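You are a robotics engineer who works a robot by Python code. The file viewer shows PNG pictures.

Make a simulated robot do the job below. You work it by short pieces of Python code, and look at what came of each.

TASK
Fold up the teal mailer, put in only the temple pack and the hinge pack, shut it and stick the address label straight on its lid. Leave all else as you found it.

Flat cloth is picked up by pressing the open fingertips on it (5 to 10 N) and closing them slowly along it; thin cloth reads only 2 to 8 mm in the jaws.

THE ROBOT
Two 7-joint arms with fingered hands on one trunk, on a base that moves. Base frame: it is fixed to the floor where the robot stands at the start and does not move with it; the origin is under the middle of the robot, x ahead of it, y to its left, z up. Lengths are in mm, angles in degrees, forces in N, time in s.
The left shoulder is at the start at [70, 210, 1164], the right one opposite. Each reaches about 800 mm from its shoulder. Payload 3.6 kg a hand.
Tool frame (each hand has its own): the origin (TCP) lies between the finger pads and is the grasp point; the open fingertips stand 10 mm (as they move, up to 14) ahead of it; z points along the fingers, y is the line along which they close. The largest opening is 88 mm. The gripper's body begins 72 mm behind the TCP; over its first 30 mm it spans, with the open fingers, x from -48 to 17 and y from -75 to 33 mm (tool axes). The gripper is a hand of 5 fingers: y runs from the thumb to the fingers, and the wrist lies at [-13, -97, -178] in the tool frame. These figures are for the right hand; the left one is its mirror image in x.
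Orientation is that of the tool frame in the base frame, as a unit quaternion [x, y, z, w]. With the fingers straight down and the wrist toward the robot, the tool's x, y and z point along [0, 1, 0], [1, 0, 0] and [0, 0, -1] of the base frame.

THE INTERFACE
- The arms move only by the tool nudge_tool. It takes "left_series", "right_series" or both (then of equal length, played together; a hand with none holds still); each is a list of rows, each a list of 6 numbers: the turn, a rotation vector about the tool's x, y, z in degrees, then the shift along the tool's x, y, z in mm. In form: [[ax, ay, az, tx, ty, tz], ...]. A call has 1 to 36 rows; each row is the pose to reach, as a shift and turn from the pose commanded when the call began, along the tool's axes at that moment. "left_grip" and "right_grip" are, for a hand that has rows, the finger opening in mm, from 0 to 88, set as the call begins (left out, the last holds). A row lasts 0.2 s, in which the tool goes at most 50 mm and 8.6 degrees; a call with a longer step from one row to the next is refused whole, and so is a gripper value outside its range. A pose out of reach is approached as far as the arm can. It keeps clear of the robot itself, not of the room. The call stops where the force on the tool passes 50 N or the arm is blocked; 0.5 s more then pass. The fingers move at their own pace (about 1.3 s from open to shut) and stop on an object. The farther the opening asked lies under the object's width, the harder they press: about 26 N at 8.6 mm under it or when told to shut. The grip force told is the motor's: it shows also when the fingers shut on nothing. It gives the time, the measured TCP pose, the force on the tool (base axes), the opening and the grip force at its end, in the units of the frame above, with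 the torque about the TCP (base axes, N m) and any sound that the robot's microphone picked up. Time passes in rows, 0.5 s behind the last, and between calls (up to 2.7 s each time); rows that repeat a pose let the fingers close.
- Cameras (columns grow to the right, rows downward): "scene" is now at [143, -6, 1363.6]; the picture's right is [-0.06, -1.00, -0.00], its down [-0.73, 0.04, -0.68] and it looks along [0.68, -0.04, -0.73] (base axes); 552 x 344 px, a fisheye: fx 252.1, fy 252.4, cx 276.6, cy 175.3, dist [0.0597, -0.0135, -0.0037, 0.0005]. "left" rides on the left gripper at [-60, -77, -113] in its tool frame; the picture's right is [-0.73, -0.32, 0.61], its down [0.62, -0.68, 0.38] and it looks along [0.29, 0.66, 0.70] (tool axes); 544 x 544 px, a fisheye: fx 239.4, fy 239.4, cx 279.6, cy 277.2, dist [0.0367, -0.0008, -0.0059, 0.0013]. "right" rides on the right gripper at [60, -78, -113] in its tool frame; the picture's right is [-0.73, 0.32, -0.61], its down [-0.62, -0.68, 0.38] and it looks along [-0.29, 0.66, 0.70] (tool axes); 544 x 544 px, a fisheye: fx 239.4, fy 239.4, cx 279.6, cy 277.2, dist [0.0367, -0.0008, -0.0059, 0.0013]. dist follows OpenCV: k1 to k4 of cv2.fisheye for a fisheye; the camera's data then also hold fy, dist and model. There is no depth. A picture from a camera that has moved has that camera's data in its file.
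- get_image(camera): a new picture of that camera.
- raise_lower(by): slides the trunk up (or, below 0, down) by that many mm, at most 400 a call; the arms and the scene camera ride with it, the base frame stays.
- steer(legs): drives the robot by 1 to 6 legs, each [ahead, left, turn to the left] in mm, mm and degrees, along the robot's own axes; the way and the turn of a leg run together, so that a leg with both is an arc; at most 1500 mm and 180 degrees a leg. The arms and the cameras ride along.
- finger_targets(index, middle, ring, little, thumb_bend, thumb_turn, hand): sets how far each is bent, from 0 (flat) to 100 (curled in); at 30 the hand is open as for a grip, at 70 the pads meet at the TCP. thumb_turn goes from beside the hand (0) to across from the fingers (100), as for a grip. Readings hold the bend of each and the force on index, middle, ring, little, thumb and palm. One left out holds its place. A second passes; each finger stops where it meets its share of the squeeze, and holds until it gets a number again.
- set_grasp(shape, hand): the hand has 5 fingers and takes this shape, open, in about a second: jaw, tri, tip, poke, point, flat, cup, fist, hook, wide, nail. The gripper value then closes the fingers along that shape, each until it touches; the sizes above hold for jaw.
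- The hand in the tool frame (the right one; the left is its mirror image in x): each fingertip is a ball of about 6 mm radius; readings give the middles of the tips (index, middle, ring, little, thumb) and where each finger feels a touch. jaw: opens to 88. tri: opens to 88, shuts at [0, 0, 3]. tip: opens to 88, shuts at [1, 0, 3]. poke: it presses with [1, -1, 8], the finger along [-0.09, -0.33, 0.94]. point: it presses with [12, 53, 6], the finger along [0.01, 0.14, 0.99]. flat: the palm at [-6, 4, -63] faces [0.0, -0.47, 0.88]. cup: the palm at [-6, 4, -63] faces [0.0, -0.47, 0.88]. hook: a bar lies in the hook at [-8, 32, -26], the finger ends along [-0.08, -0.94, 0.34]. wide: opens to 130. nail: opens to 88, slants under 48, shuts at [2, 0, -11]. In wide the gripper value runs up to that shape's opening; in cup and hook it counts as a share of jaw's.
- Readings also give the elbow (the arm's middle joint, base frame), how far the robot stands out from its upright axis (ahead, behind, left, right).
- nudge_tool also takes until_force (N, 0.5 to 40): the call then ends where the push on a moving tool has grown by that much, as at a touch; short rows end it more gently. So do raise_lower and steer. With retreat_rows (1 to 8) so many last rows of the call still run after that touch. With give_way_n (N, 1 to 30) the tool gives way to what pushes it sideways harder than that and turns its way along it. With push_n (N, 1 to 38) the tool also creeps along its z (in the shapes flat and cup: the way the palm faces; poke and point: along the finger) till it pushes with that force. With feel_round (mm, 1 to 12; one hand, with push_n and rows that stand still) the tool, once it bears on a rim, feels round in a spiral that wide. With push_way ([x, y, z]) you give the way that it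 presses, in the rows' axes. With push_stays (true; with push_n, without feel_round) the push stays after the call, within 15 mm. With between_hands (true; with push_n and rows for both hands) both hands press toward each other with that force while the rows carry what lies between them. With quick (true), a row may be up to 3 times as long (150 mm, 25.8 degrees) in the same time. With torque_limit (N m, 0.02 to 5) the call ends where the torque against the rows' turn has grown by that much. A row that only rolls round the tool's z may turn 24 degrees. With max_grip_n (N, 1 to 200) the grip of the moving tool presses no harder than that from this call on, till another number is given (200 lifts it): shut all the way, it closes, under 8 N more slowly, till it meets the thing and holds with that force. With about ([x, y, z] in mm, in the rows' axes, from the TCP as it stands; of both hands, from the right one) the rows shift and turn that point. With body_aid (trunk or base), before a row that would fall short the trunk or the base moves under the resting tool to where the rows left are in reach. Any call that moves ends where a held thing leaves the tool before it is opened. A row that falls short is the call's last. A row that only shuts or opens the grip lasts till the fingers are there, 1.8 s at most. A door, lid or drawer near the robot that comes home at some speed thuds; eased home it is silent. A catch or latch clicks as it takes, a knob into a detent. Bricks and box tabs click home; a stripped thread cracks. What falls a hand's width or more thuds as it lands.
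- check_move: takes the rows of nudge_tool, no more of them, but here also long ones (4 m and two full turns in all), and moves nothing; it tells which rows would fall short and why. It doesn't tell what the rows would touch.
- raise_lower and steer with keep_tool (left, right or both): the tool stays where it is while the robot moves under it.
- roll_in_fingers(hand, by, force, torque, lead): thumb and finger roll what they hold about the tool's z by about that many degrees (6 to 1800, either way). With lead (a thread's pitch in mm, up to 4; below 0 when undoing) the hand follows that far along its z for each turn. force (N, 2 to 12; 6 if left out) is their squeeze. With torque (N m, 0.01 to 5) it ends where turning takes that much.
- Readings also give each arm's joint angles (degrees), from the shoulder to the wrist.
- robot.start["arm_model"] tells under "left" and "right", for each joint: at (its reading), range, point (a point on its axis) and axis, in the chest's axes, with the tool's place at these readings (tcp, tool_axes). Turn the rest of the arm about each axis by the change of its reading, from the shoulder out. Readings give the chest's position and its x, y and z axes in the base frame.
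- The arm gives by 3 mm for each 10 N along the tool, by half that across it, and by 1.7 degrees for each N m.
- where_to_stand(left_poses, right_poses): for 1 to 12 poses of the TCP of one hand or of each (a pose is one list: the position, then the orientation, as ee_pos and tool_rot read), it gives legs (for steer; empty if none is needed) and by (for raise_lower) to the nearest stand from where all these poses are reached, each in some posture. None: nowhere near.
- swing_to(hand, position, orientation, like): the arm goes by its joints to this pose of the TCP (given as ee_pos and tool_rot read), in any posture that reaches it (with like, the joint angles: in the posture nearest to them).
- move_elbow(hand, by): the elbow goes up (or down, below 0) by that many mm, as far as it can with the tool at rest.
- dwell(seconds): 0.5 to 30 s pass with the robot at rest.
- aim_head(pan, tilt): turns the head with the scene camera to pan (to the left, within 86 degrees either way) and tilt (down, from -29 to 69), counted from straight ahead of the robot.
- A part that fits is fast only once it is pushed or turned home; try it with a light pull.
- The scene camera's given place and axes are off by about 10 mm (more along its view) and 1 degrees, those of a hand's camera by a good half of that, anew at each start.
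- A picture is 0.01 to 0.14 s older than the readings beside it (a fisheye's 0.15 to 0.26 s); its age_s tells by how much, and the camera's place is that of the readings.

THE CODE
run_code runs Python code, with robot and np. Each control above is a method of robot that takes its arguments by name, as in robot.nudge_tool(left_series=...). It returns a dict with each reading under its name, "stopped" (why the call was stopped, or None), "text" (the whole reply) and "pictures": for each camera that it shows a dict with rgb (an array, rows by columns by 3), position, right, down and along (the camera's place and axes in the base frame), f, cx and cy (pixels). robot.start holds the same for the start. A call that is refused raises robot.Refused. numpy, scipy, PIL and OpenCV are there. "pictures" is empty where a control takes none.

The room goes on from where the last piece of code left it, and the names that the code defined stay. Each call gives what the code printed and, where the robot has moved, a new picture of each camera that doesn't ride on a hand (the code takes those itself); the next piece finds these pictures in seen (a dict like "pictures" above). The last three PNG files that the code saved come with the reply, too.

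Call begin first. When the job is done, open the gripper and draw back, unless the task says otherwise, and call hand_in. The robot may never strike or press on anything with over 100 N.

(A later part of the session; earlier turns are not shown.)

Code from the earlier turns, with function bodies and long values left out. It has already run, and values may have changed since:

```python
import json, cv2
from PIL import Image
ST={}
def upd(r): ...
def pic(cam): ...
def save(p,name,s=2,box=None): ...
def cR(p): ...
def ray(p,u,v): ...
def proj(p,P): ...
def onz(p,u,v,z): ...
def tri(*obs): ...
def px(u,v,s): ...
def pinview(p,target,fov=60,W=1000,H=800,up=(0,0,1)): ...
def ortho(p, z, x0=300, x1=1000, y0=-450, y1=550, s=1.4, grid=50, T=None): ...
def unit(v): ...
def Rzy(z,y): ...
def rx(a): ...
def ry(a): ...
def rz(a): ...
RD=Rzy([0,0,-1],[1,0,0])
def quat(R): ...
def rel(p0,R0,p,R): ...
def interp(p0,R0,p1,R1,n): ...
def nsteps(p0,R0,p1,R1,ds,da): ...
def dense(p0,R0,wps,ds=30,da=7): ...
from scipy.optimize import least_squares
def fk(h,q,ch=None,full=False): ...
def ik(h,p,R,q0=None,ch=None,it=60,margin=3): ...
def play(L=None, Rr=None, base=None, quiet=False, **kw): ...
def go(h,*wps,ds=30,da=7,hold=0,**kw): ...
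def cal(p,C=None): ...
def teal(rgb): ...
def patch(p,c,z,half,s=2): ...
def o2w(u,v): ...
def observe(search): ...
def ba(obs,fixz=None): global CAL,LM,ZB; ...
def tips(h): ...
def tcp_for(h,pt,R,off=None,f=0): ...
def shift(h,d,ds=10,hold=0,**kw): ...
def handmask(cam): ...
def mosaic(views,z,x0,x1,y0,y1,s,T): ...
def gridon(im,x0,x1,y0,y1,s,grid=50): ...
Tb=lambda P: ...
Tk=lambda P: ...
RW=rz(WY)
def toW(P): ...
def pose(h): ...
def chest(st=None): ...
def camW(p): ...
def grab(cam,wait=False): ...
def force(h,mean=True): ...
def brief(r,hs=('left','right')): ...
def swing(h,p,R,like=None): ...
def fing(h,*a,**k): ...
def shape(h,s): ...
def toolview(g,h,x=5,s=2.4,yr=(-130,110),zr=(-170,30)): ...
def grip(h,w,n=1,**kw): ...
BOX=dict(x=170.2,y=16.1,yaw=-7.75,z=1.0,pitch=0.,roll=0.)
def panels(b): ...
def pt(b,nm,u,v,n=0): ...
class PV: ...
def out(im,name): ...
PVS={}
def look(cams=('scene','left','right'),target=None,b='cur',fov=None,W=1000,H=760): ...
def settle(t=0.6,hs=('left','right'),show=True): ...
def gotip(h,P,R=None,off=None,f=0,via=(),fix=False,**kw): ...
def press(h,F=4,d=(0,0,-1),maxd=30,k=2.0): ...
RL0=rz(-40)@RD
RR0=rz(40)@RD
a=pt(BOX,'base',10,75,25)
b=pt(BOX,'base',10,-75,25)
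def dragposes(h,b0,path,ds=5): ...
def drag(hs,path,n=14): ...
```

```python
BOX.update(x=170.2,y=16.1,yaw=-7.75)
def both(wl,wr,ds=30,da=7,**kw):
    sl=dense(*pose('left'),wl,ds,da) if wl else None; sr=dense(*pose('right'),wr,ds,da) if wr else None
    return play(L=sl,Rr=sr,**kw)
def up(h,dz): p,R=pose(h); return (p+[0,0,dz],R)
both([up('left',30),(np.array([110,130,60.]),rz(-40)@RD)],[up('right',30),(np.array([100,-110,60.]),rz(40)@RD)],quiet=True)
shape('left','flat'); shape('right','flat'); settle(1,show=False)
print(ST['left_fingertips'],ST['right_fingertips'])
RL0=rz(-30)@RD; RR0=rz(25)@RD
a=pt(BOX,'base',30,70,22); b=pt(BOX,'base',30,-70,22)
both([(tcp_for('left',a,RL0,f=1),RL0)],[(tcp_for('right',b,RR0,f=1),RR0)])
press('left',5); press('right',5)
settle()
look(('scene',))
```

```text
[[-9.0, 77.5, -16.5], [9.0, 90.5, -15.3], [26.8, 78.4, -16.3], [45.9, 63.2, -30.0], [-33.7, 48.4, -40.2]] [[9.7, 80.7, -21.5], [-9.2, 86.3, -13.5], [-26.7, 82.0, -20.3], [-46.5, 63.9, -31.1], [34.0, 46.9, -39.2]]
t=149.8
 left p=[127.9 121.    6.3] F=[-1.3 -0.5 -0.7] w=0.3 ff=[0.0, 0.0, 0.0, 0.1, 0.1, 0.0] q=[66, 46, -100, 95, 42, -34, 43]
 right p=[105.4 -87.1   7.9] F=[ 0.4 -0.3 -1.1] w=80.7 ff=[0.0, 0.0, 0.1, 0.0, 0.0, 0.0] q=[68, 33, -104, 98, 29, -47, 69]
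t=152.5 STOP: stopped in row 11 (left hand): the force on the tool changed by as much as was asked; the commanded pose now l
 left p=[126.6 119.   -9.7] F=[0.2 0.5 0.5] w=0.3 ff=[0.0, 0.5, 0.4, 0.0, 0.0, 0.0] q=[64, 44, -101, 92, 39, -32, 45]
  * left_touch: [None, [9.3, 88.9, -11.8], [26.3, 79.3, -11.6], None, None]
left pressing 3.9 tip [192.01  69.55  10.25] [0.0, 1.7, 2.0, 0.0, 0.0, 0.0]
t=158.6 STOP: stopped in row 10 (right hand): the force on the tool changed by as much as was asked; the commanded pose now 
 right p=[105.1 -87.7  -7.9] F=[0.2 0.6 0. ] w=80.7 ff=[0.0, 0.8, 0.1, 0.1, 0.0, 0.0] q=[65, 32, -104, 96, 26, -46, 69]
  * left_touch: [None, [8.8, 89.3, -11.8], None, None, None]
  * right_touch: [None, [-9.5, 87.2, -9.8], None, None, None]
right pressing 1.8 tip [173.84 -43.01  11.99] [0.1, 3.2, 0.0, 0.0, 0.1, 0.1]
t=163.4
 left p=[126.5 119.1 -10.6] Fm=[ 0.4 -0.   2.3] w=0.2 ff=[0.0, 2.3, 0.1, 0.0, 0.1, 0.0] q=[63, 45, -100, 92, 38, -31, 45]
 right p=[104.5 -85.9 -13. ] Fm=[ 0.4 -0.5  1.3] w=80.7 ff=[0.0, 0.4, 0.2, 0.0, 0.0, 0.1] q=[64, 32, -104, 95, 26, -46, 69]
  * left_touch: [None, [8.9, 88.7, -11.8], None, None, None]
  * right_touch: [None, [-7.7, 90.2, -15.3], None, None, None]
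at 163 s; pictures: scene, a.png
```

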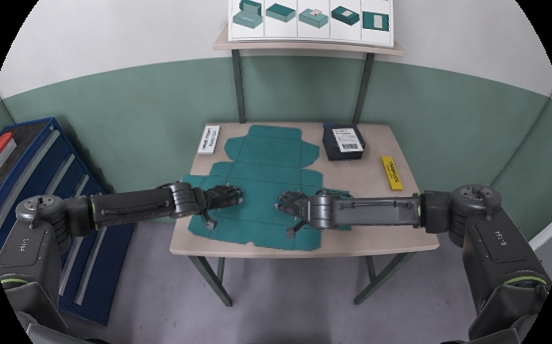

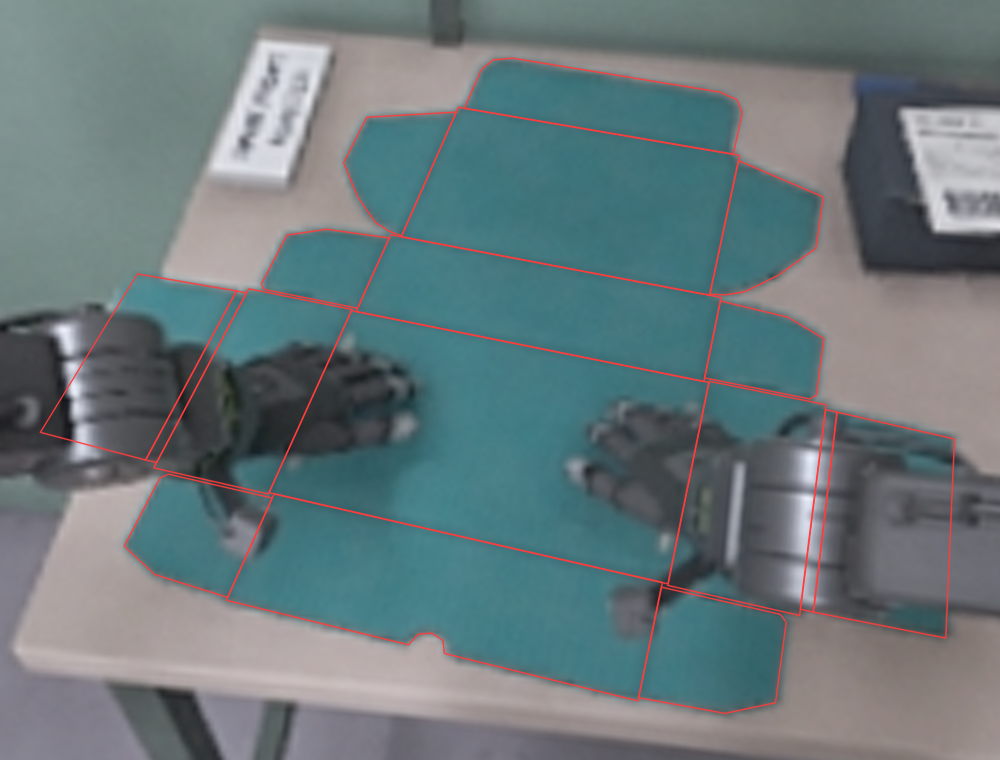

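```python
both([up('left',-3)],[up('right',-4)]); settle()
print(ST['left_fingertips'],ST['right_fingertips'])
drag(('left','right'),[(148,14,-7.5)])
settle(); look(('scene',))
```

```text
t=164.3
 left p=[127.3 119.9 -12.8] F=[-0.1 -1.2  3.9] w=0.2 ff=[0.1, 4.1, 0.0, 0.0, 0.0, 0.1] q=[63, 44, -100, 92, 38, -31, 45]
 right p=[105.1 -86.4 -14.3] F=[-1.2 -0.5  5. ] w=80.7 ff=[0.1, 5.1, 0.0, 0.1, 0.0, 0.0] q=[64, 32, -104, 95, 24, -45, 70]
  * left_touch: [None, [8.6, 90.1, -13.5], None, None, None]
  * right_touch: [None, [-9.7, 91.2, -15.0], None, None, None]
t=164.9
 left p=[127.2 120.  -12.8] Fm=[-0.1  0.   4.2] w=0.2 ff=[0.1, 4.3, 0.0, 0.0, 0.0, 0.1] q=[63, 44, -100, 92, 37, -31, 45]
 right p=[105.4 -86.3 -13.9] Fm=[-1.4 -0.3  5.2] w=80.7 ff=[0.1, 6.1, 0.1, 0.0, 0.1, 0.0] q=[64, 32, -104, 95, 24, -45, 70]
  * left_touch: [None, [9.1, 90.1, -13.7], None, None, None]
  * right_touch: [None, [-9.1, 91.0, -15.3], None, None, None]
[[-9.7, 80.8, -20.5], [8.8, 90.6, -17.3], [26.3, 82.3, -19.8], [46.4, 63.1, -31.5], [-33.7, 48.4, -40.2]] [[9.7, 80.7, -21.5], [-8.9, 91.2, -16.9], [-27.6, 81.9, -19.7], [-46.5, 63.9, -31.1], [34.0, 46.9, -39.2]]
t=166.4
 left p=[105.  116.3 -12.4] F=[0.8 0.7 4.6] w=0.2 ff=[0.0, 4.1, 0.0, 0.1, 0.0, 0.1] q=[60, 47, -98, 98, 32, -34, 49]
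 right p=[ 86.8 -87.1 -13.1] F=[ 2.3 -0.8  7.1] w=80.7 ff=[0.1, 6.5, 0.0, 0.0, 0.0, 0.0] q=[62, 33, -103, 99, 21, -48, 72]
  * left_touch: [None, [9.4, 88.9, -12.0], None, None, None]
  * right_touch: [None, [-9.6, 90.5, -14.3], None, None, None]
t=167.0
 left p=[104.7 116.7 -12.4] Fm=[1.1 0.7 4.1] w=0.2 ff=[0.0, 4.3, 0.0, 0.1, 0.0, 0.0] q=[60, 47, -98, 98, 32, -34, 49]
 right p=[ 86.7 -87.3 -13. ] Fm=[ 2.7 -0.4  6.3] w=80.7 ff=[0.1, 6.6, 0.1, 0.0, 0.1, 0.0] q=[62, 34, -103, 99, 21, -48, 72]
  * left_touch: [None, [9.0, 89.2, -12.0], None, None, None]
  * right_touch: [None, [-9.6, 89.9, -14.4], None, None, None]
at 167 s; pictures: scene, a.png
```

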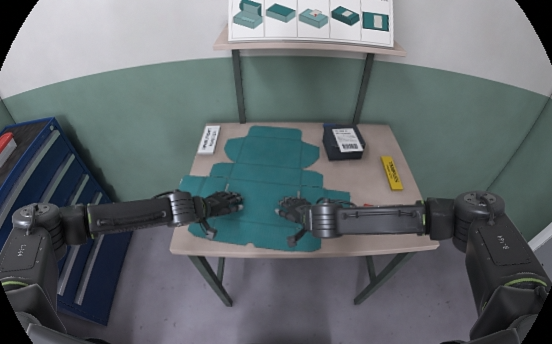

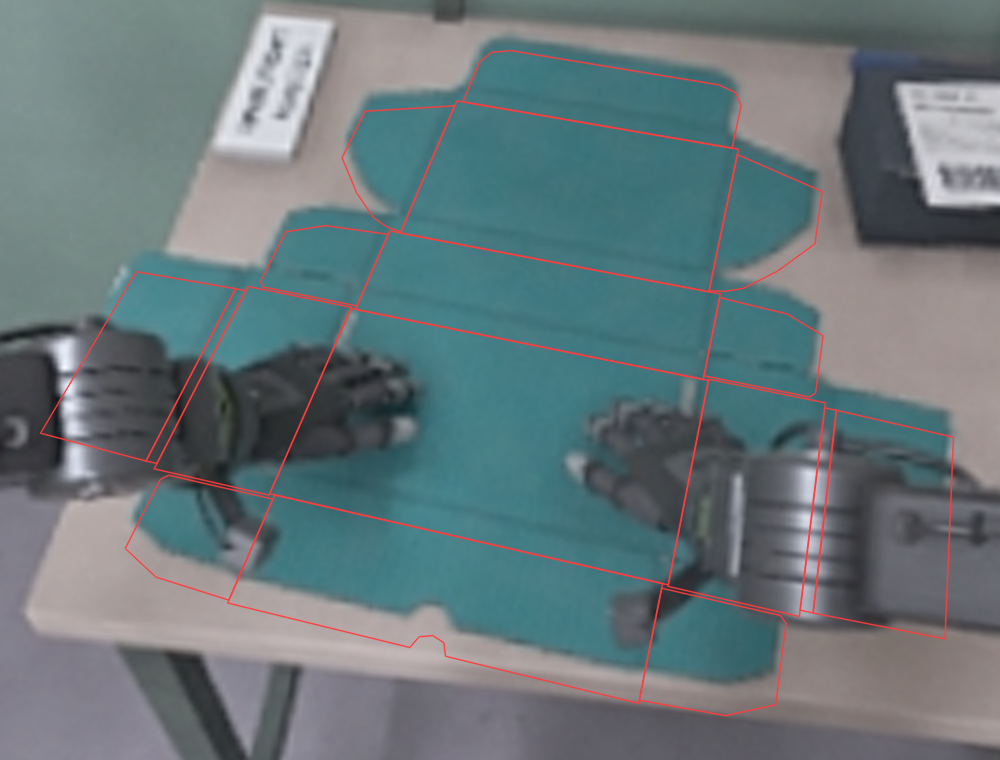

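```python
BOX.update(x=170.2,y=16.1,yaw=-7.75)
both([up('left',40),(np.array([170,170,70.]),rz(-35)@RD)],[up('right',40),(np.array([150,-150,70.]),rz(25)@RD)],quiet=True)
shape('left','poke'); shape('right','poke'); settle(1,show=False)
RL0=rz(-30)@RD; RR0=rz(20)@RD
a=pt(BOX,'base',90,200,20); b=pt(BOX,'base',90,-200,20)
both([(tcp_for('left',a+[0,0,30],RL0),RL0),(tcp_for('left',a,RL0),RL0)],[(tcp_for('right',b+[0,0,30],RR0),RR0),(tcp_for('right',b,RR0),RR0)])
press('left',3,k=3); press('right',3,k=3)
settle()
look(('scene',),fov=75)
```

```text
t=174.3
 left p=[286.1 204.8  20.7] F=[ 0.4 -0.5 -0.4] w=0.2 ff=[0.1, 0.0, 0.0, 0.0, 0.1, 0.1] q=[67, 25, -86, 34, 105, -36, -35]
 right p=[ 235.5 -195.7   24.6] F=[0.7 0.3 0.4] w=0.0 ff=[0.1, 0.1, 0.0, 0.1, 0.0, 0.0] q=[74, 33, -105, 70, 60, -31, 38]
t=176.7 STOP: stopped in row 9 (left hand): the force on the tool changed by as much as was asked; the commanded pose now li
 left p=[287.  205.2   8.5] F=[-0.1 -0.4  0.3] w=0.2 ff=[0.5, 0.0, 0.0, 0.0, 0.0, 0.0] q=[65, 21, -83, 26, 108, -37, -42]
  * left_touch: [[-4.8, 1.6, 8.5], None, None, None, None]
left pressing 2.3 tip [286.67 204.96   6.51] [2.6, 0.0, 0.0, 0.0, 0.0, 0.0]
t=181.4 STOP: stopped in row 11 (right hand): the force on the tool changed by as much as was asked; the commanded pose now 
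 right p=[ 236.1 -197.9    8.6] F=[-0.5  0.5  0.6] w=0.0 ff=[0.4, 0.0, 0.0, 0.0, 0.0, 0.0] q=[72, 31, -105, 67, 60, -29, 37]
  * left_touch: [[-4.3, 4.3, 10.1], None, None, None, None]
  * right_touch: [[3.5, 4.1, 9.8], None, None, None, None]
right pressing 3.7 tip [ 235.95 -196.1     4.78] [3.7, 0.0, 0.0, 0.0, 0.0, 0.0]
t=183.8
 left p=[288.  204.9   7.5] Fm=[-0.1 -0.   0.9] w=0.2 ff=[0.9, 0.0, 0.0, 0.0, 0.0, 0.1] q=[65, 21, -83, 25, 108, -37, -42]
 right p=[ 236.  -198.1    8.4] Fm=[ 1.  -0.2  3.8] w=0.0 ff=[3.7, 0.0, 0.0, 0.0, 0.1, 0.1] q=[72, 31, -104, 67, 60, -29, 37]
  * left_touch: [[-3.9, 3.9, 8.4], None, None, None, None]
  * right_touch: [[3.9, 4.1, 9.8], None, None, None, None]
at 184 s; pictures: scene, a.png
```

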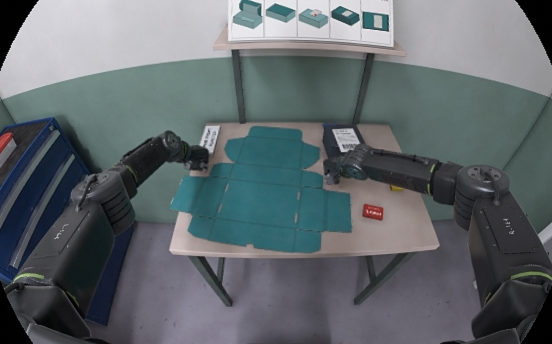

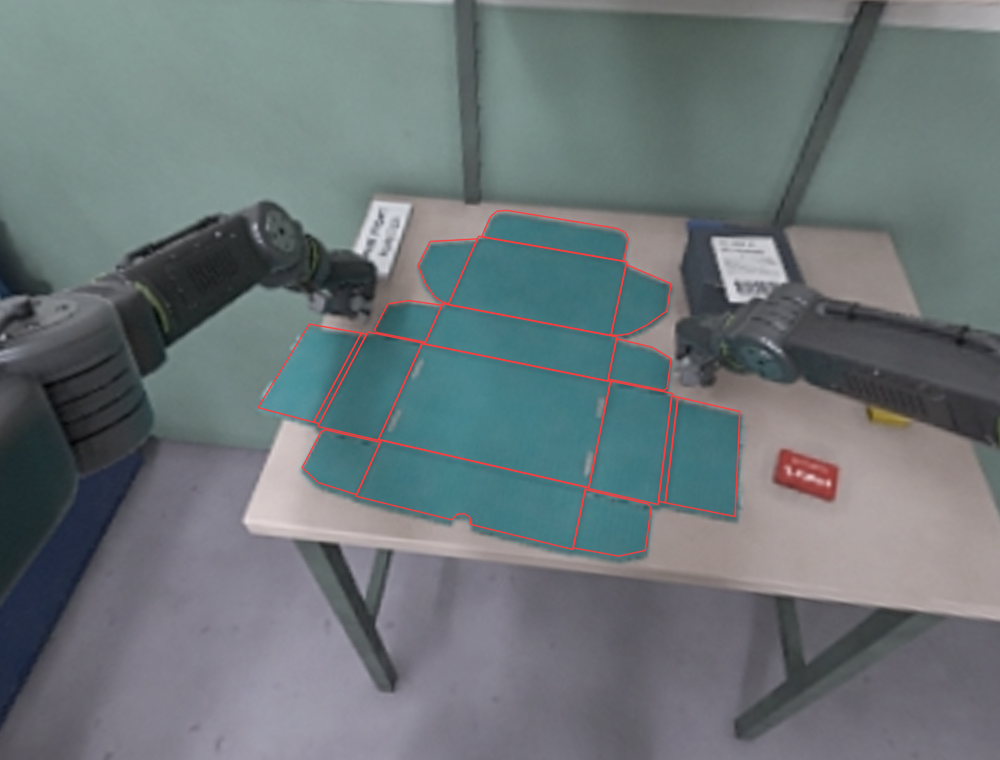

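```python
def tipline(h,pts,n,f=0):
    p,R=pose(h); t=tips(h)[f]; s=[]; cur=t.copy()
    for P,m in zip(pts,n):
        P=np.array([P[0],P[1],t[2] if len(P)<3 else P[2]],float)
        s+=[(p+(cur+(P-cur)*i/m)-t,R) for i in range(1,m+1)]; cur=P
    return s
mid=dict(BOX,x=130,y=13,yaw=-6.5)
r=play(L=tipline('left',[pt(mid,'base',75.5,200)[:2]],[12]),Rr=tipline('right',[pt(mid,'base',75.5,-200)[:2]],[12]),push_n=3)
BOX.update(mid); look(('scene',),fov=75)
```

```text
t=186.9
 left p=[225.8 205.3  10. ] F=[0.5 0.2 0.7] w=0.2 ff=[0.3, 0.0, 0.1, 0.0, 0.0, 0.0] q=[67, 40, -95, 63, 89, -28, -10]
 right p=[ 180.9 -195.5    9.9] F=[0.3 0.3 0.6] w=0.0 ff=[0.4, 0.0, 0.0, 0.0, 0.0, 0.0] q=[69, 40, -102, 84, 43, -35, 51]
  * left_touch: [[-3.9, 2.6, 9.2], None, None, None, None]
  * right_touch: [[2.5, -0.7, 6.9], None, None, None, None]
at 187 s; pictures: scene, a.png
```

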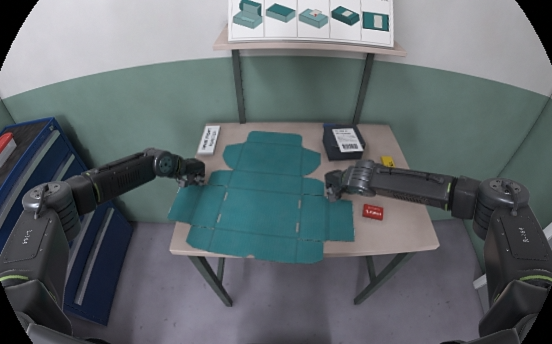

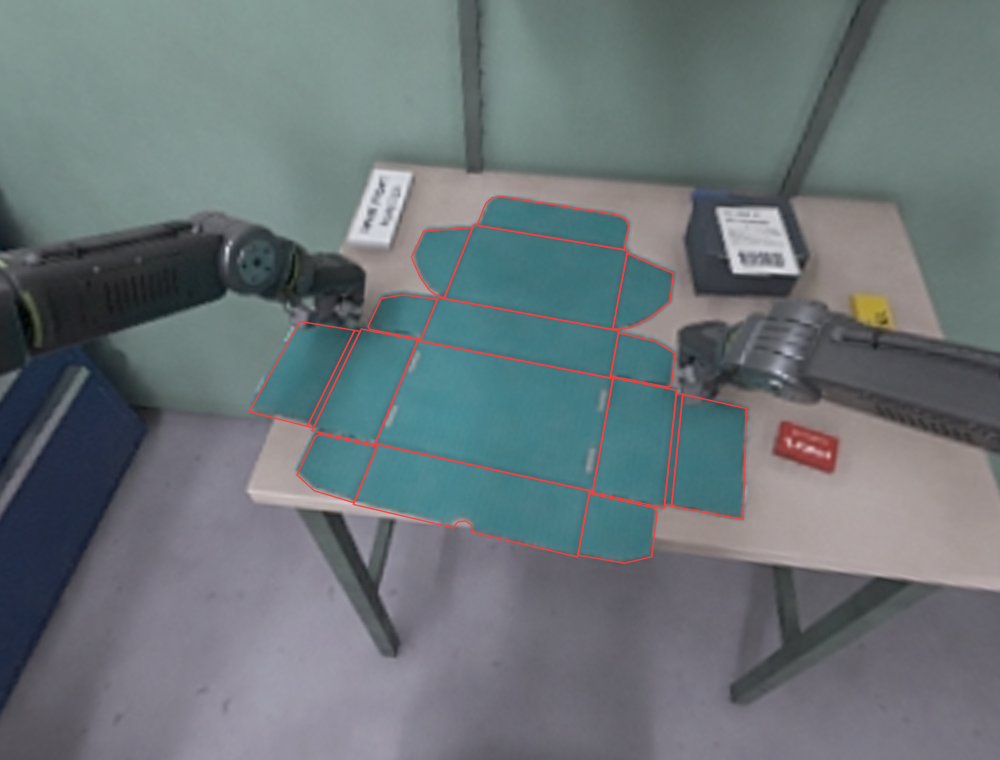

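```python
m1=dict(BOX,x=108,y=10,yaw=-4); m2=dict(BOX,x=90,y=7,yaw=0)
r=play(L=tipline('left',[pt(m,'base',75.5,200)[:2] for m in(m1,m2)],[7,7]),Rr=tipline('right',[pt(m,'base',75.5,-200)[:2] for m in(m1,m2)],[7,7]),push_n=3)
BOX.update(m2)
both([(pose('left')[0]+[4,0,10],pose('left')[1]),(np.array([150,200,130.]),rz(-45)@RD)],[(pose('right')[0]+[4,0,10],pose('right')[1]),(np.array([130,-190,130.]),rz(40)@RD)])
look(fov={'scene':75,'left':None,'right':None})
```

```text
t=190.4
 left p=[165.9 209.9   9.7] F=[-0.7 -0.1  0.5] w=0.2 ff=[1.1, 0.0, 0.0, 0.0, 0.0, 0.0] q=[66, 51, -97, 82, 70, -26, 11]
 right p=[ 165.2 -195.8    8.8] F=[ 0.5 -0.3  1.9] w=0.0 ff=[2.1, 0.0, 0.0, 0.0, 0.1, 0.1] q=[68, 42, -101, 88, 40, -37, 54]
  * left_touch: [[-4.4, 1.0, 8.4], None, None, None, None]
  * right_touch: [[3.4, 2.3, 9.0], None, None, None, None]
t=193.0
 left p=[147.8 199.7 128.7] F=[-0.2  0.1  0.4] w=0.2 ff=[0.0, 0.0, 0.1, 0.1, 0.1, 0.0] q=[76, 59, -92, 95, 89, -41, -12]
 right p=[ 130.1 -188.9  124.9] F=[-0.2 -0.7  0.7] w=0.0 ff=[0.1, 0.0, 0.0, 0.1, 0.0, 0.1] q=[85, 52, -105, 105, 68, -38, 23]
at 193 s; pictures: scene, a.png, b.png, c.png
```

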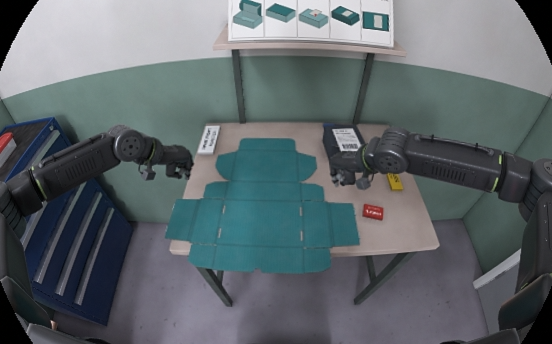

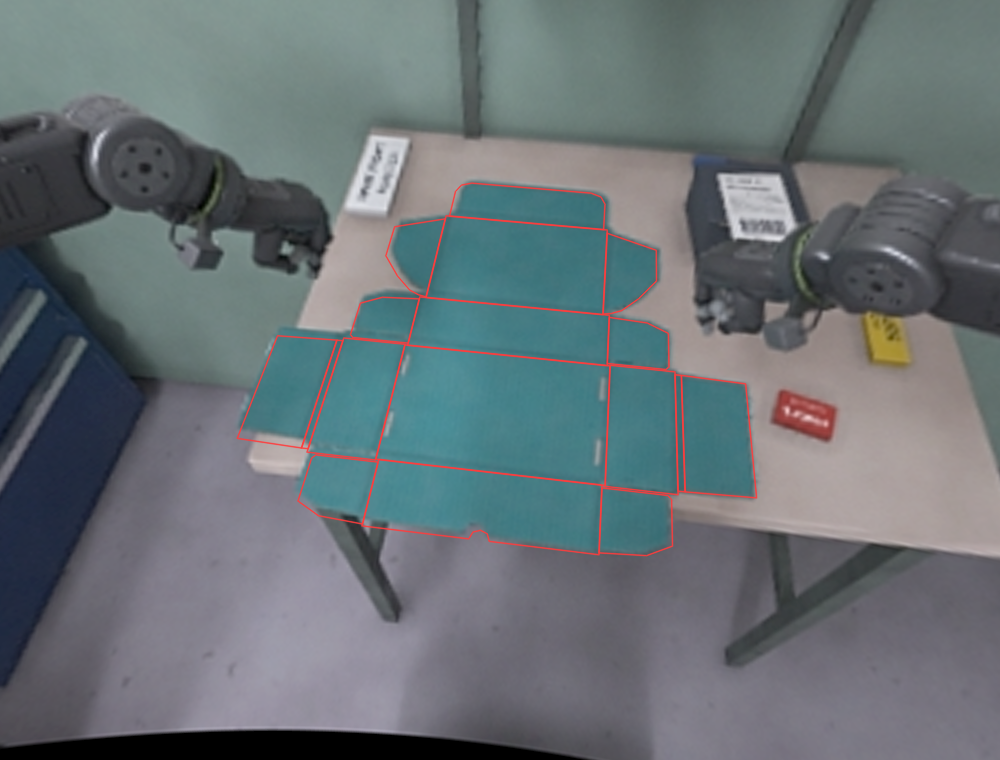

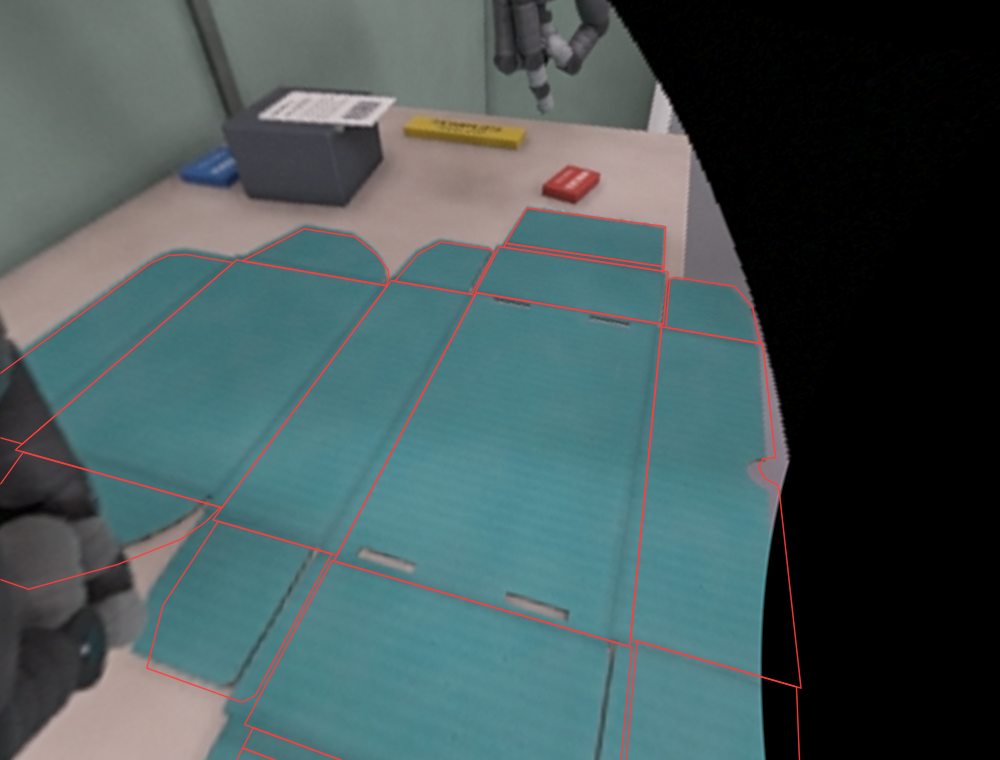

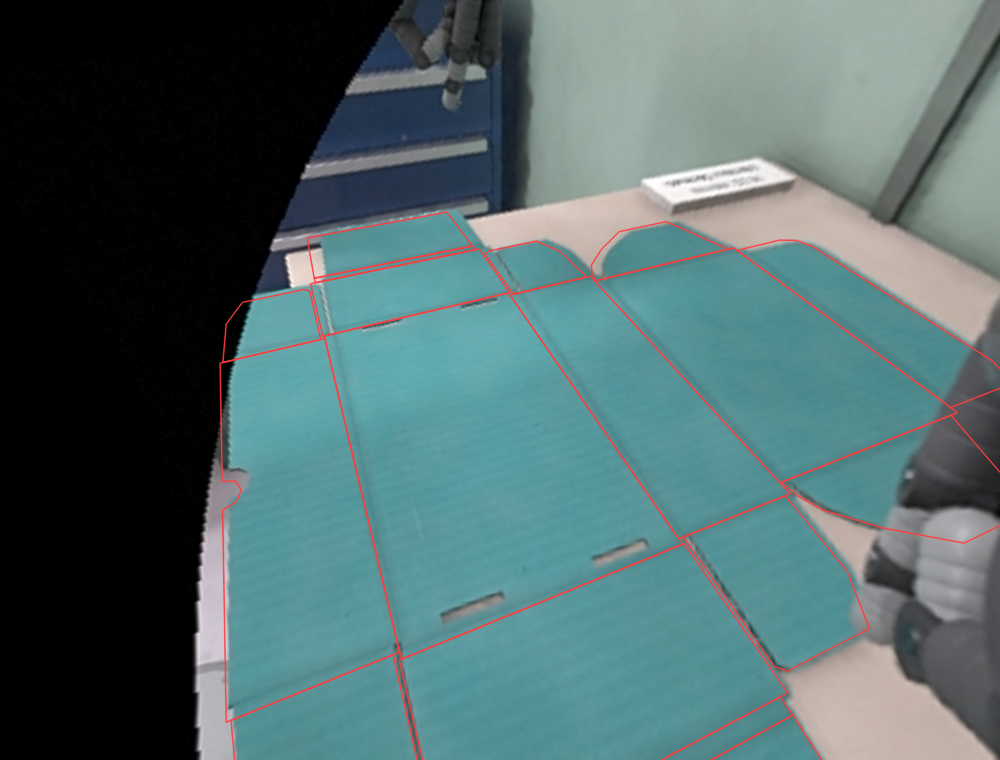

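```python
from scipy.ndimage import map_coordinates, gaussian_filter
def inpoly(poly,P):
    x,y=P[:,0],P[:,1]; ins=np.zeros(len(P),bool); n=len(poly)
    for i in range(n):
        x1,y1=poly[i]; x2,y2=poly[(i+1)%n]
        if y1!=y2: ins^=((y1>y)!=(y2>y))&(x<(x2-x1)*(y-y1)/(y2-y1)+x1)
    return ins
def hits(P,o,X,skip=None,eps=2.5):
    D=X-o; L=np.linalg.norm(D,axis=1); occ=np.zeros(len(X),bool)
    for nm,p in P.items():
        den=D@p['n']; den=np.where(np.abs(den)<1e-9,1e-9,den); t=((p['o']-o)@p['n'])/den
        Q=o+t[:,None]*D-p['o']; m=(t>0)&((1-t)*L>eps)&inpoly(p['poly'],np.c_[Q@p['u'],Q@p['v']])
        if skip is not None: m&=skip!=nm
        occ|=m
    return occ
def samples(b,names=None,step=7):
    S=[]
    for nm,p in panels(b).items():
        if names and nm not in names: continue
        pl=p['poly']
        for i in range(len(pl)):
            a,c=pl[i],pl[(i+1)%len(pl)]; L=np.linalg.norm(c-a)
            if L<12: continue
            n=max(1,int(L/step))
            for k in range(n): S.append((nm,*(a+(c-a)*(k+.5)/n),*((c-a)/L)))
    return np.array([s[0] for s in S]),np.array([s[1:] for s in S])
def world(P,nm,A):
    X=np.zeros((len(nm),3)); T=X.copy()
    for k,p in P.items():
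        m=nm==k; X[m]=p['o']+A[m,:1]*p['u']+A[m,1:2]*p['v']; T[m]=A[m,2:3]*p['u']+A[m,3:4]*p['v']
    return X,T
def refine(keys,cams=None,names=None,srch=(8,4,2),b=None,views=None,verbose=True):
    b=BOX if b is None else b
    keys=keys.split() if isinstance(keys,str) else keys
    gs=views or [PVS[c].g for c in (cams or PVS)]
    for S in srch:
        P=panels(b); nm,A=samples(b,names); X,T=world(P,nm,A); data=[]
        for g in gs:
            rgb=g['rgb'].astype(float); tl=teal(g['rgb']); f1=gaussian_filter(np.log(rgb[...,0]+8),0.6); f2=gaussian_filter(np.log(rgb[...,1]+8),0.6)
            uv=proj(g,X); tv=proj(g,X+T)-uv; tv/=np.linalg.norm(tv,axis=1,keepdims=True)+1e-9; nv=np.c_[-tv[:,1],tv[:,0]]
            H,W=tl.shape; ok=~hits(P,g['position'],X,nm)&(uv[:,0]>6)&(uv[:,0]<W-6)&(uv[:,1]>6)&(uv[:,1]<H-6)
            if g['cam']!='scene': ok&=np.hypot(uv[:,0]-272,uv[:,1]-272)<258
            Sx=S if g['cam']!='scene' else max(1.5,S/2)
            s=np.arange(-Sx-1,Sx+1.01,0.25); Q=uv[:,None]+s[None,:,None]*nv[:,None]
            sm=lambda im,Q=Q: map_coordinates(im,[Q[...,1],Q[...,0]],order=1,mode='nearest')
            a1,a2=sm(f1),sm(f2); gr=np.abs(a1[:,6:]-a1[:,:-6])+2*np.abs(a2[:,6:]-a2[:,:-6]); ss=s[3:-3]
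            j=(np.minimum(gr,0.35)*np.exp(-(ss/(1.3*Sx))**2)+0.05*gr).argmax(1)
            for _ in range(6):
                jl=np.clip(j-1,0,len(ss)-1); jr=np.clip(j+1,0,len(ss)-1); ii=np.arange(len(j))
                j=np.where(gr[ii,jl]>gr[ii,j],jl,np.where(gr[ii,jr]>gr[ii,j],jr,j))
            best=gr[np.arange(len(j)),j]; tgt=uv+ss[j][:,None]*nv
            t1=sm(tl,tgt+2*nv); t2=sm(tl,tgt-2*nv); b1=sm(rgb.mean(-1),tgt+2*nv); b2=sm(rgb.mean(-1),tgt-2*nv)
            ok&=(best>0.09)&(np.minimum(t1,t2)<-0.3)&(j>0)&(j<len(ss)-1)
            dark=((t1>-0.2)&(b1<85))|((t2>-0.2)&(b2<85)); ok&=~dark
            data.append((g,ok,tgt,nv))
        x0=np.array([b[k] for k in keys],float)
        def f(x):
            X,_=world(panels(dict(b,**dict(zip(keys,x)))),nm,A)
            return np.concatenate([((proj(g,X[ok])-tgt[ok])*nv[ok]).sum(1) for g,ok,tgt,nv in data]+[(x-x0)*0.03])
        s=least_squares(f,x0,loss='cauchy',f_scale=max(0.7,S/4)); b.update({k:float(v) for k,v in zip(keys,s.x)})
    if verbose: print({k:round(b[k],1) for k in keys},'n',[int(d[1].sum()) for d in data],'med',round(float(np.median(np.abs(s.fun))),2))
def fitpts(keys,obs,b=None):
    b=BOX if b is None else b
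    keys=keys.split(); x0=np.array([b[k] for k in keys],float)
    def f(x):
        bb=dict(b,**dict(zip(keys,x)))
        return np.concatenate([PVS[c].uv(pt(bb,nm,u,v))-[a,d] for c,nm,u,v,a,d in obs]+[(x-x0)*0.01])
    s=least_squares(f,x0); b.update({k:float(v) for k,v in zip(keys,s.x)}); print({k:round(b[k],1) for k in keys},'res',np.round(s.fun[:2*len(obs)],0))
def redraw(cams=None,b='cur'):
    for c,nm in zip(cams or PVS,'abc'): out(PVS[c].draw(BOX if isinstance(b,str) else b),nm+'.png')
refine('x y yaw'); redraw(['right'])
```

```text
{'x': 94.9, 'y': 7.3, 'yaw': -1.6} n [888, 793, 802] med 0.71
at 193 s; pictures: a.png
```

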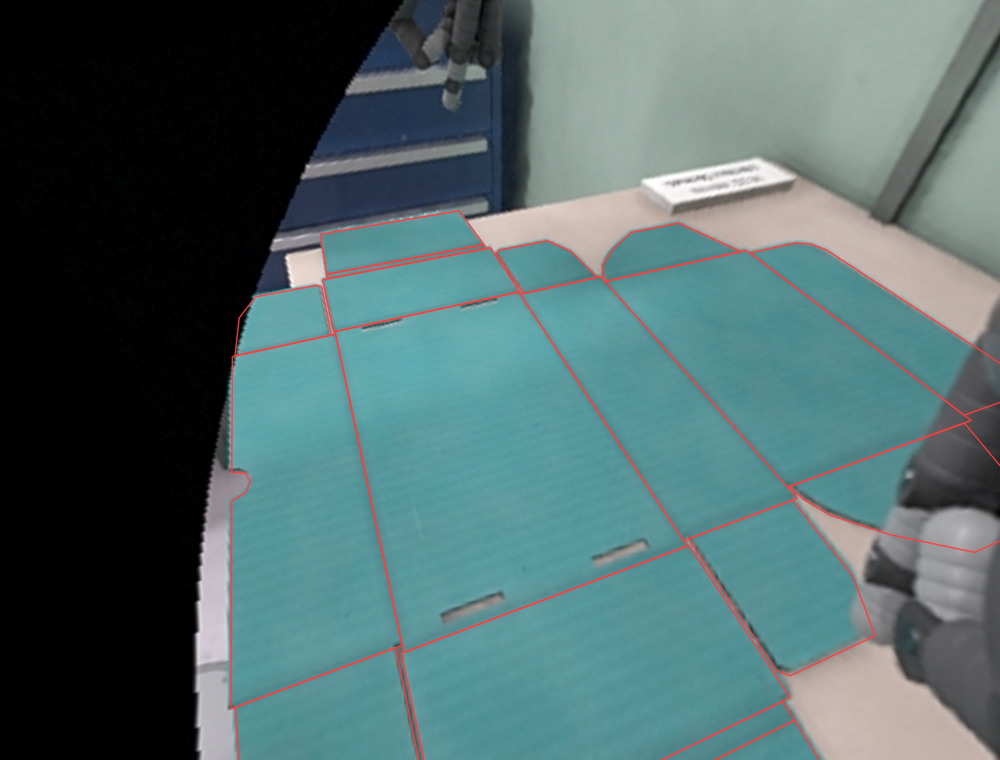

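```python
MCP=np.array([[5,22,-59],[-9,26,-59],[-23,23,-60],[-36,17,-63.]]); FL_=np.array([[33,21,13],[35,23,13],[33,22,12.5],[26,17,11.]])
def fingerchain(i,tip):
    m=MCP[i]; L=FL_[i]; d=tip[1:]-m[1:]; D=np.linalg.norm(d)
    ps=np.radians(np.arange(0,115,2.)); vx=L[0]+L[1]*np.cos(ps)+L[2]*np.cos(1.7*ps); vy=L[1]*np.sin(ps)+L[2]*np.sin(1.7*ps)
    k=np.argmin(np.abs(np.hypot(vx,vy)-D)); a=np.arctan2(d[1],d[0])-np.arctan2(vy[k],vx[k])
    p1=m[1:]+L[0]*np.array([np.cos(a),np.sin(a)]); p2=p1+L[1]*np.array([np.cos(a+ps[k]),np.sin(a+ps[k])])
    return [m,np.r_[m[0]*.5+tip[0]*.5,p1],np.r_[m[0]*.2+tip[0]*.8,p2],tip]
def handspheres(h,T=None):
    T=np.array(ST[h+'_fingertips'] if T is None else T,float); sg=np.array([1 if h=='right' else -1,1,1]); T=T*sg; S=[]
    def cap(nm,a,b,r1,r2):
        n=max(1,int(np.linalg.norm(np.array(b)-a)/5))
        for k in range(n+1): S.append((nm,np.array(a)+(np.array(b)-a)*k/n,r1+(r2-r1)*k/n))
    for i,nm in enumerate(('idx','mid','ring','lit')):
        c=fingerchain(i,T[i]); cap(nm+'1',c[0],c[1],9,7.5); cap(nm+'2',c[1],c[2],7.5,6.5); cap(nm+'3',c[2],c[3],6.5,6)
        cap('palm',c[0],[(-13+0.6*(c[0][0]+13)),-35,-93],10,17)
    b=np.array([8,-20,-76.]); d=T[4]-b; D=np.linalg.norm(d); u=d/D
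    o=np.array([0.35,-1,-0.1]); o=unit(o-u*(o@u)); bulge=min(27,np.sqrt(max(0,45**2-(D/2)**2)))
    j1=b+u*D*0.45+o*bulge; j2=b+u*D*0.85+o*bulge*0.55
    cap('th1',b,j1,13,10); cap('th2',j1,j2,9,7.5); cap('th3',j2,T[4],7.5,6.5)
    S+= [('flange',np.array([-13,-50,-120.]),40),('flange',np.array([-13,-70,-145.]),45),('wrist',np.array([-13,-97,-178.]),62),('cam',np.array([62,-86,-120.]),24)]
    return np.array([s[0] for s in S]),np.array([s[1] for s in S])*sg,np.array([s[2] for s in S])
def distpanel(p,X):
    Q=X-p['o']; uv=np.c_[Q@p['u'],Q@p['v']]; n=Q@p['n']; pl=p['poly']; d2=np.full(len(X),1e9)
    for i in range(len(pl)):
        a,c=pl[i],pl[(i+1)%len(pl)]; t=np.clip((uv-a)@(c-a)/((c-a)@(c-a)),0,1); d2=np.minimum(d2,((uv-a-t[:,None]*(c-a))**2).sum(1))
    d2[inpoly(pl,uv)]=0; return np.sqrt(d2+n**2)-1
def distbox(X,lo,hi): return np.linalg.norm(np.maximum(0,np.maximum(np.array(lo)-X,X-np.array(hi))),axis=1)
OBST={'table':([0,-510,-28],[558,256,0]),'white':([366,186,0],[530,250,16]),'disp':([333,-335,0],[480,-203,72]),'hinge':([92,-360,0],[152,-285,14]),'temple':([198,-445,0],[355,-400,14]),'shelf':([425,-440,380],[570,180,410])}
def clear(h,p,R,b=None,T=None,thr=6,other=None,HS=None):
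    nm,C,r=HS or handspheres(h,T); X=C@R.T+p; res=[]
    D={k:distpanel(q,X)-r for k,q in panels(b or BOX).items()}
    D.update({k:distbox(X,*v)-r for k,v in OBST.items()})
    if other is not None:
        oh='left' if h=='right' else 'right'; n2,C2,r2=handspheres(oh,other[2] if len(other)>2 else None); X2=C2@other[1].T+other[0]
        D['other']=(np.linalg.norm(X[:,None]-X2[None],axis=2)-r2).min(1)-r-20
    for k,d in D.items():
        seenp=set()
        for i in np.argsort(d):
            if d[i]>thr: break
            g=nm[i].rstrip('123')
            if g in seenp: continue
            seenp.add(g); res.append('%s/%s:%.0f'%(k,nm[i],d[i]))
    return res
def iktrack(h,seq,q0=None):
    q=q0; o=[]
    for p,R in seq:
        q,e,ea=ik(h,p,R,q0=q,it=25); o.append((round(e),round(ea)))
    return max(o),np.round(q)
FLAT=np.array([[10.0,80.9,-19.8],[-9.4,88.5,-16.2],[-27.9,82.3,-20.4],[-47.0,62.7,-30.8],[34.0,47.6,-39.7]])
RL0=rz(-75)@RD; hp=(tcp_for('left',pt(BOX,'base',12,30,7),RL0),RL0)
RR0=rz(15)@RD
seq=[]
for th in range(-20,150,15):
    b=dict(BOX,F=th); p=pt(b,'F',55,-55,-7)-RR0@FLAT[1]; seq.append((p,RR0))
    print(th,clear('right',p,RR0,dict(b,F=max(th,0)),FLAT,other=hp),clear('left',*hp,dict(b,F=max(th,0))))
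print(iktrack('right',seq),iktrack('left',[hp]))
```

```text
-20 ['F/lit3:-4', 'F/ring2:-3', 'F/mid2:-1', 'F/idx2:4'] ['base/idx3:-0', 'table/idx3:2']
-5 ['F/mid2:-6', 'F/ring3:-6', 'F/lit3:-4', 'F/idx3:-3'] ['base/idx3:-0', 'table/idx3:2']
10 ['F/mid3:-7', 'F/ring3:-6', 'F/idx3:-4', 'F/lit3:-2'] ['base/idx3:-0', 'table/idx3:2']
25 ['F/ring2:-6', 'F/lit3:-5', 'F/mid3:-4', 'F/idx3:1'] ['base/idx3:-0', 'table/idx3:2']
40 ['F/ring3:-3', 'F/lit3:-1', 'F/mid3:0', 'F/idx3:5'] ['base/idx3:-0', 'table/idx3:2']
55 ['F/ring3:-2', 'F/mid3:0', 'F/lit3:3'] ['base/idx3:-0', 'table/idx3:2']
70 ['F/ring3:-1', 'F/mid3:0'] ['base/idx3:-0', 'table/idx3:2']
85 ['F/mid3:0', 'F/ring3:0'] ['base/idx3:-0', 'table/idx3:2']
100 ['F/mid3:-0', 'F/ring3:1'] ['base/idx3:-0', 'table/idx3:2']
115 ['F/mid3:0', 'F/ring3:2'] ['base/idx3:-0', 'table/idx3:2']
130 ['F/mid3:-0', 'F/ring3:3'] ['base/idx3:-0', 'F/th1:4', 'table/idx3:2']
145 ['F/mid3:-0', 'F/ring3:4'] ['base/idx3:-0', 'F/th2:2', 'table/idx3:2']
((0, 0), array([-11.,  -1., -29., 122., -13., -77.,  11.])) ((0, 0), array([ 60.,  34., -88.,  81.,  91., -40., -39.]))
at 193 s; pictures: none, as the robot has not moved
```

```python
RL0=rz(-70)@RD
gotip('left',pt(BOX,'base',12,35,18),RL0,via=[pt(BOX,'base',12,60,70)],quiet=True)
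press('left',6,k=3)
shape('right','flat')
RR0=rz(25)@RD
st=pt(dict(BOX,F=0),'F',50,-60,0)+[0,0,-34]
w=[(np.array([-130,st[1]-20,110])-RR0@FLAT[1],RR0),(np.array([-95,st[1],-34])-RR0@FLAT[1],RR0),(st-RR0@FLAT[1],RR0)]
print([clear('right',*x,T=FLAT) for x in dense(*pose('right'),w)])
def chk(h,w):
    p,R=pose(h); c=robot.check_move(**{h+'_series':[rel(p,R,*x) for x in w]}); print(c['text'].split('\n')[0][:400])
chk('right',w+[(pt(dict(BOX,F=th),'F',55,-60,-7)-RR0@FLAT[1],RR0) for th in range(0,150,20)])
```

```text
t=197.1 STOP: stopped in row 8 (left hand): the force on the tool changed by as much as was asked; the commanded pose now li
 left p=[111.9  42.1  11.1] F=[-0.5 -0.2  0. ] w=0.2 ff=[0.3, 0.1, 0.0, 0.1, 0.1, 0.1] q=[66, 36, -97, 84, 90, -34, -29]
  * left_touch: [[-4.4, 3.0, 9.4], None, None, None, None]
left pressing 3.6 tip [109.42  40.93  10.6 ] [6.8, 0.0, 0.0, 0.0, 0.0, 0.0]
[[], [], [], [], [], [], [], [], [], [], [], [], [], [], [], [], [], [], [], ['F/lit2:-2', 'F/ring2:1', 'F/mid1:5', 'FR/lit2:1']]
right hand would fall short: row 1, 2 (row 1: joint 4 at its end (1 is at the shoulder); short by 162.0 mm and 7.0 degrees; another posture of the arm reaches the last pose; with body_aid the robot looks for a place from which the rows are in reach)
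at 202 s; pictures: scene
```

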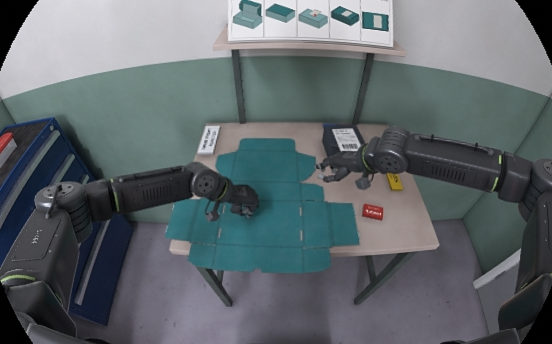

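```python
RR0=rz(22)@RD
st=pt(dict(BOX,F=0),'F',58,-60,0)+[0,0,-33]
w=[(np.array([-68,st[1],40])-RR0@FLAT[1],RR0),(np.array([-68,st[1],-33])-RR0@FLAT[1],RR0),(st-RR0@FLAT[1],RR0)]
print([clear('right',*x,T=FLAT) for x in dense(*pose('right'),w)])
chk('right',w+[(pt(dict(BOX,F=th),'F',55,-60,-7)-RR0@FLAT[1],RR0) for th in range(0,150,20)])
```

```text
[[], [], [], [], [], [], [], [], [], [], [], [], [], [], ['F/lit2:4']]
every row is in reach
at 202 s; pictures: scene
```

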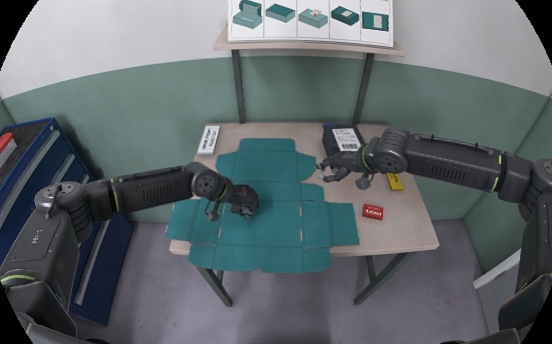

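```python
go('right',*w[:2],ds=25); gotip('right',st,RR0,f=1,ds=10); print(tips('right')[1],st)
for th in (0,20,45):
    gotip('right',pt(dict(BOX,F=th),'F',55,-60,-7),RR0,f=1,ds=6,quiet=True); settle()
BOX['F']=45; look()
```

```text
t=207.4
 right p=[-152.   -73.9  -50.2] F=[-0.6  0.9  0.3] w=0.2 ff=[0.1, 0.0, 0.0, 0.0, 0.0, 0.1] q=[-8, 32, -62, 124, -20, -66, 50]
  * left_touch: [[-4.4, 1.8, 8.0], None, None, None, None]
t=208.7
 right p=[-126.5  -74.   -46.8] F=[ 0.3 -0.3 -0.4] w=0.2 ff=[0.0, 0.0, 0.2, 0.0, 0.1, 0.0] q=[-5, 32, -60, 123, -15, -66, 48]
  * left_touch: [[-3.4, 3.1, 9.4], None, None, None, None]
[-40.92 -48.77 -30.82] [-38.69 -49.06 -32.  ]
t=211.0
 left p=[113.6  43.1  12. ] Fm=[1.1 0.4 8.1] w=0.2 ff=[7.9, 0.0, 0.0, 0.0, 0.1, 0.0] q=[66, 36, -96, 84, 90, -34, -30]
 right p=[-120.3  -74.5  -23.2] Fm=[-2.  -0.9 -2.4] w=0.2 ff=[0.0, 0.5, 0.3, 1.8, 0.0, 0.0] q=[-4, 32, -59, 127, -14, -71, 46]
  * left_touch: [[-3.2, 5.1, 8.8], None, None, None, None]
  * right_touch: [None, [-9.8, 74.1, -40.2], None, [-45.7, 57.8, -40.1], None]
t=213.1
 left p=[113.   42.6  14.6] Fm=[ 1.7  0.9 11.5] w=0.2 ff=[11.9, 0.0, 0.1, 0.1, 0.2, 0.0] q=[66, 36, -96, 84, 90, -34, -30]
 right p=[-121.4  -73.7   -5.4] Fm=[-2.2 -1.2 -3.2] w=0.2 ff=[0.0, 0.0, 4.0, 0.0, 0.0, 0.1] q=[-3, 32, -59, 130, -12, -74, 45]
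  * left_touch: [[-3.8, 3.9, 8.7], None, None, None, None]
  * right_touch: [None, None, [-29.1, 72.0, -41.4], None, None]
t=215.4
 left p=[113.4  43.5  14.6] Fm=[ 1.2  1.7 13. ] w=0.2 ff=[12.9, 0.0, 0.1, 0.0, 0.0, 0.0] q=[66, 36, -96, 84, 90, -34, -30]
 right p=[-112.9  -73.4   18.1] Fm=[-1.6 -0.5 -3.9] w=0.2 ff=[0.1, 0.0, 4.2, 0.0, 0.0, 0.1] q=[-1, 31, -57, 134, -9, -79, 43]
  * left_touch: [[-3.1, 4.8, 9.2], None, None, None, None]
  * right_touch: [None, None, [-29.7, 73.2, -37.4], None, None]
at 216 s; pictures: scene, a.png, b.png, c.png
```

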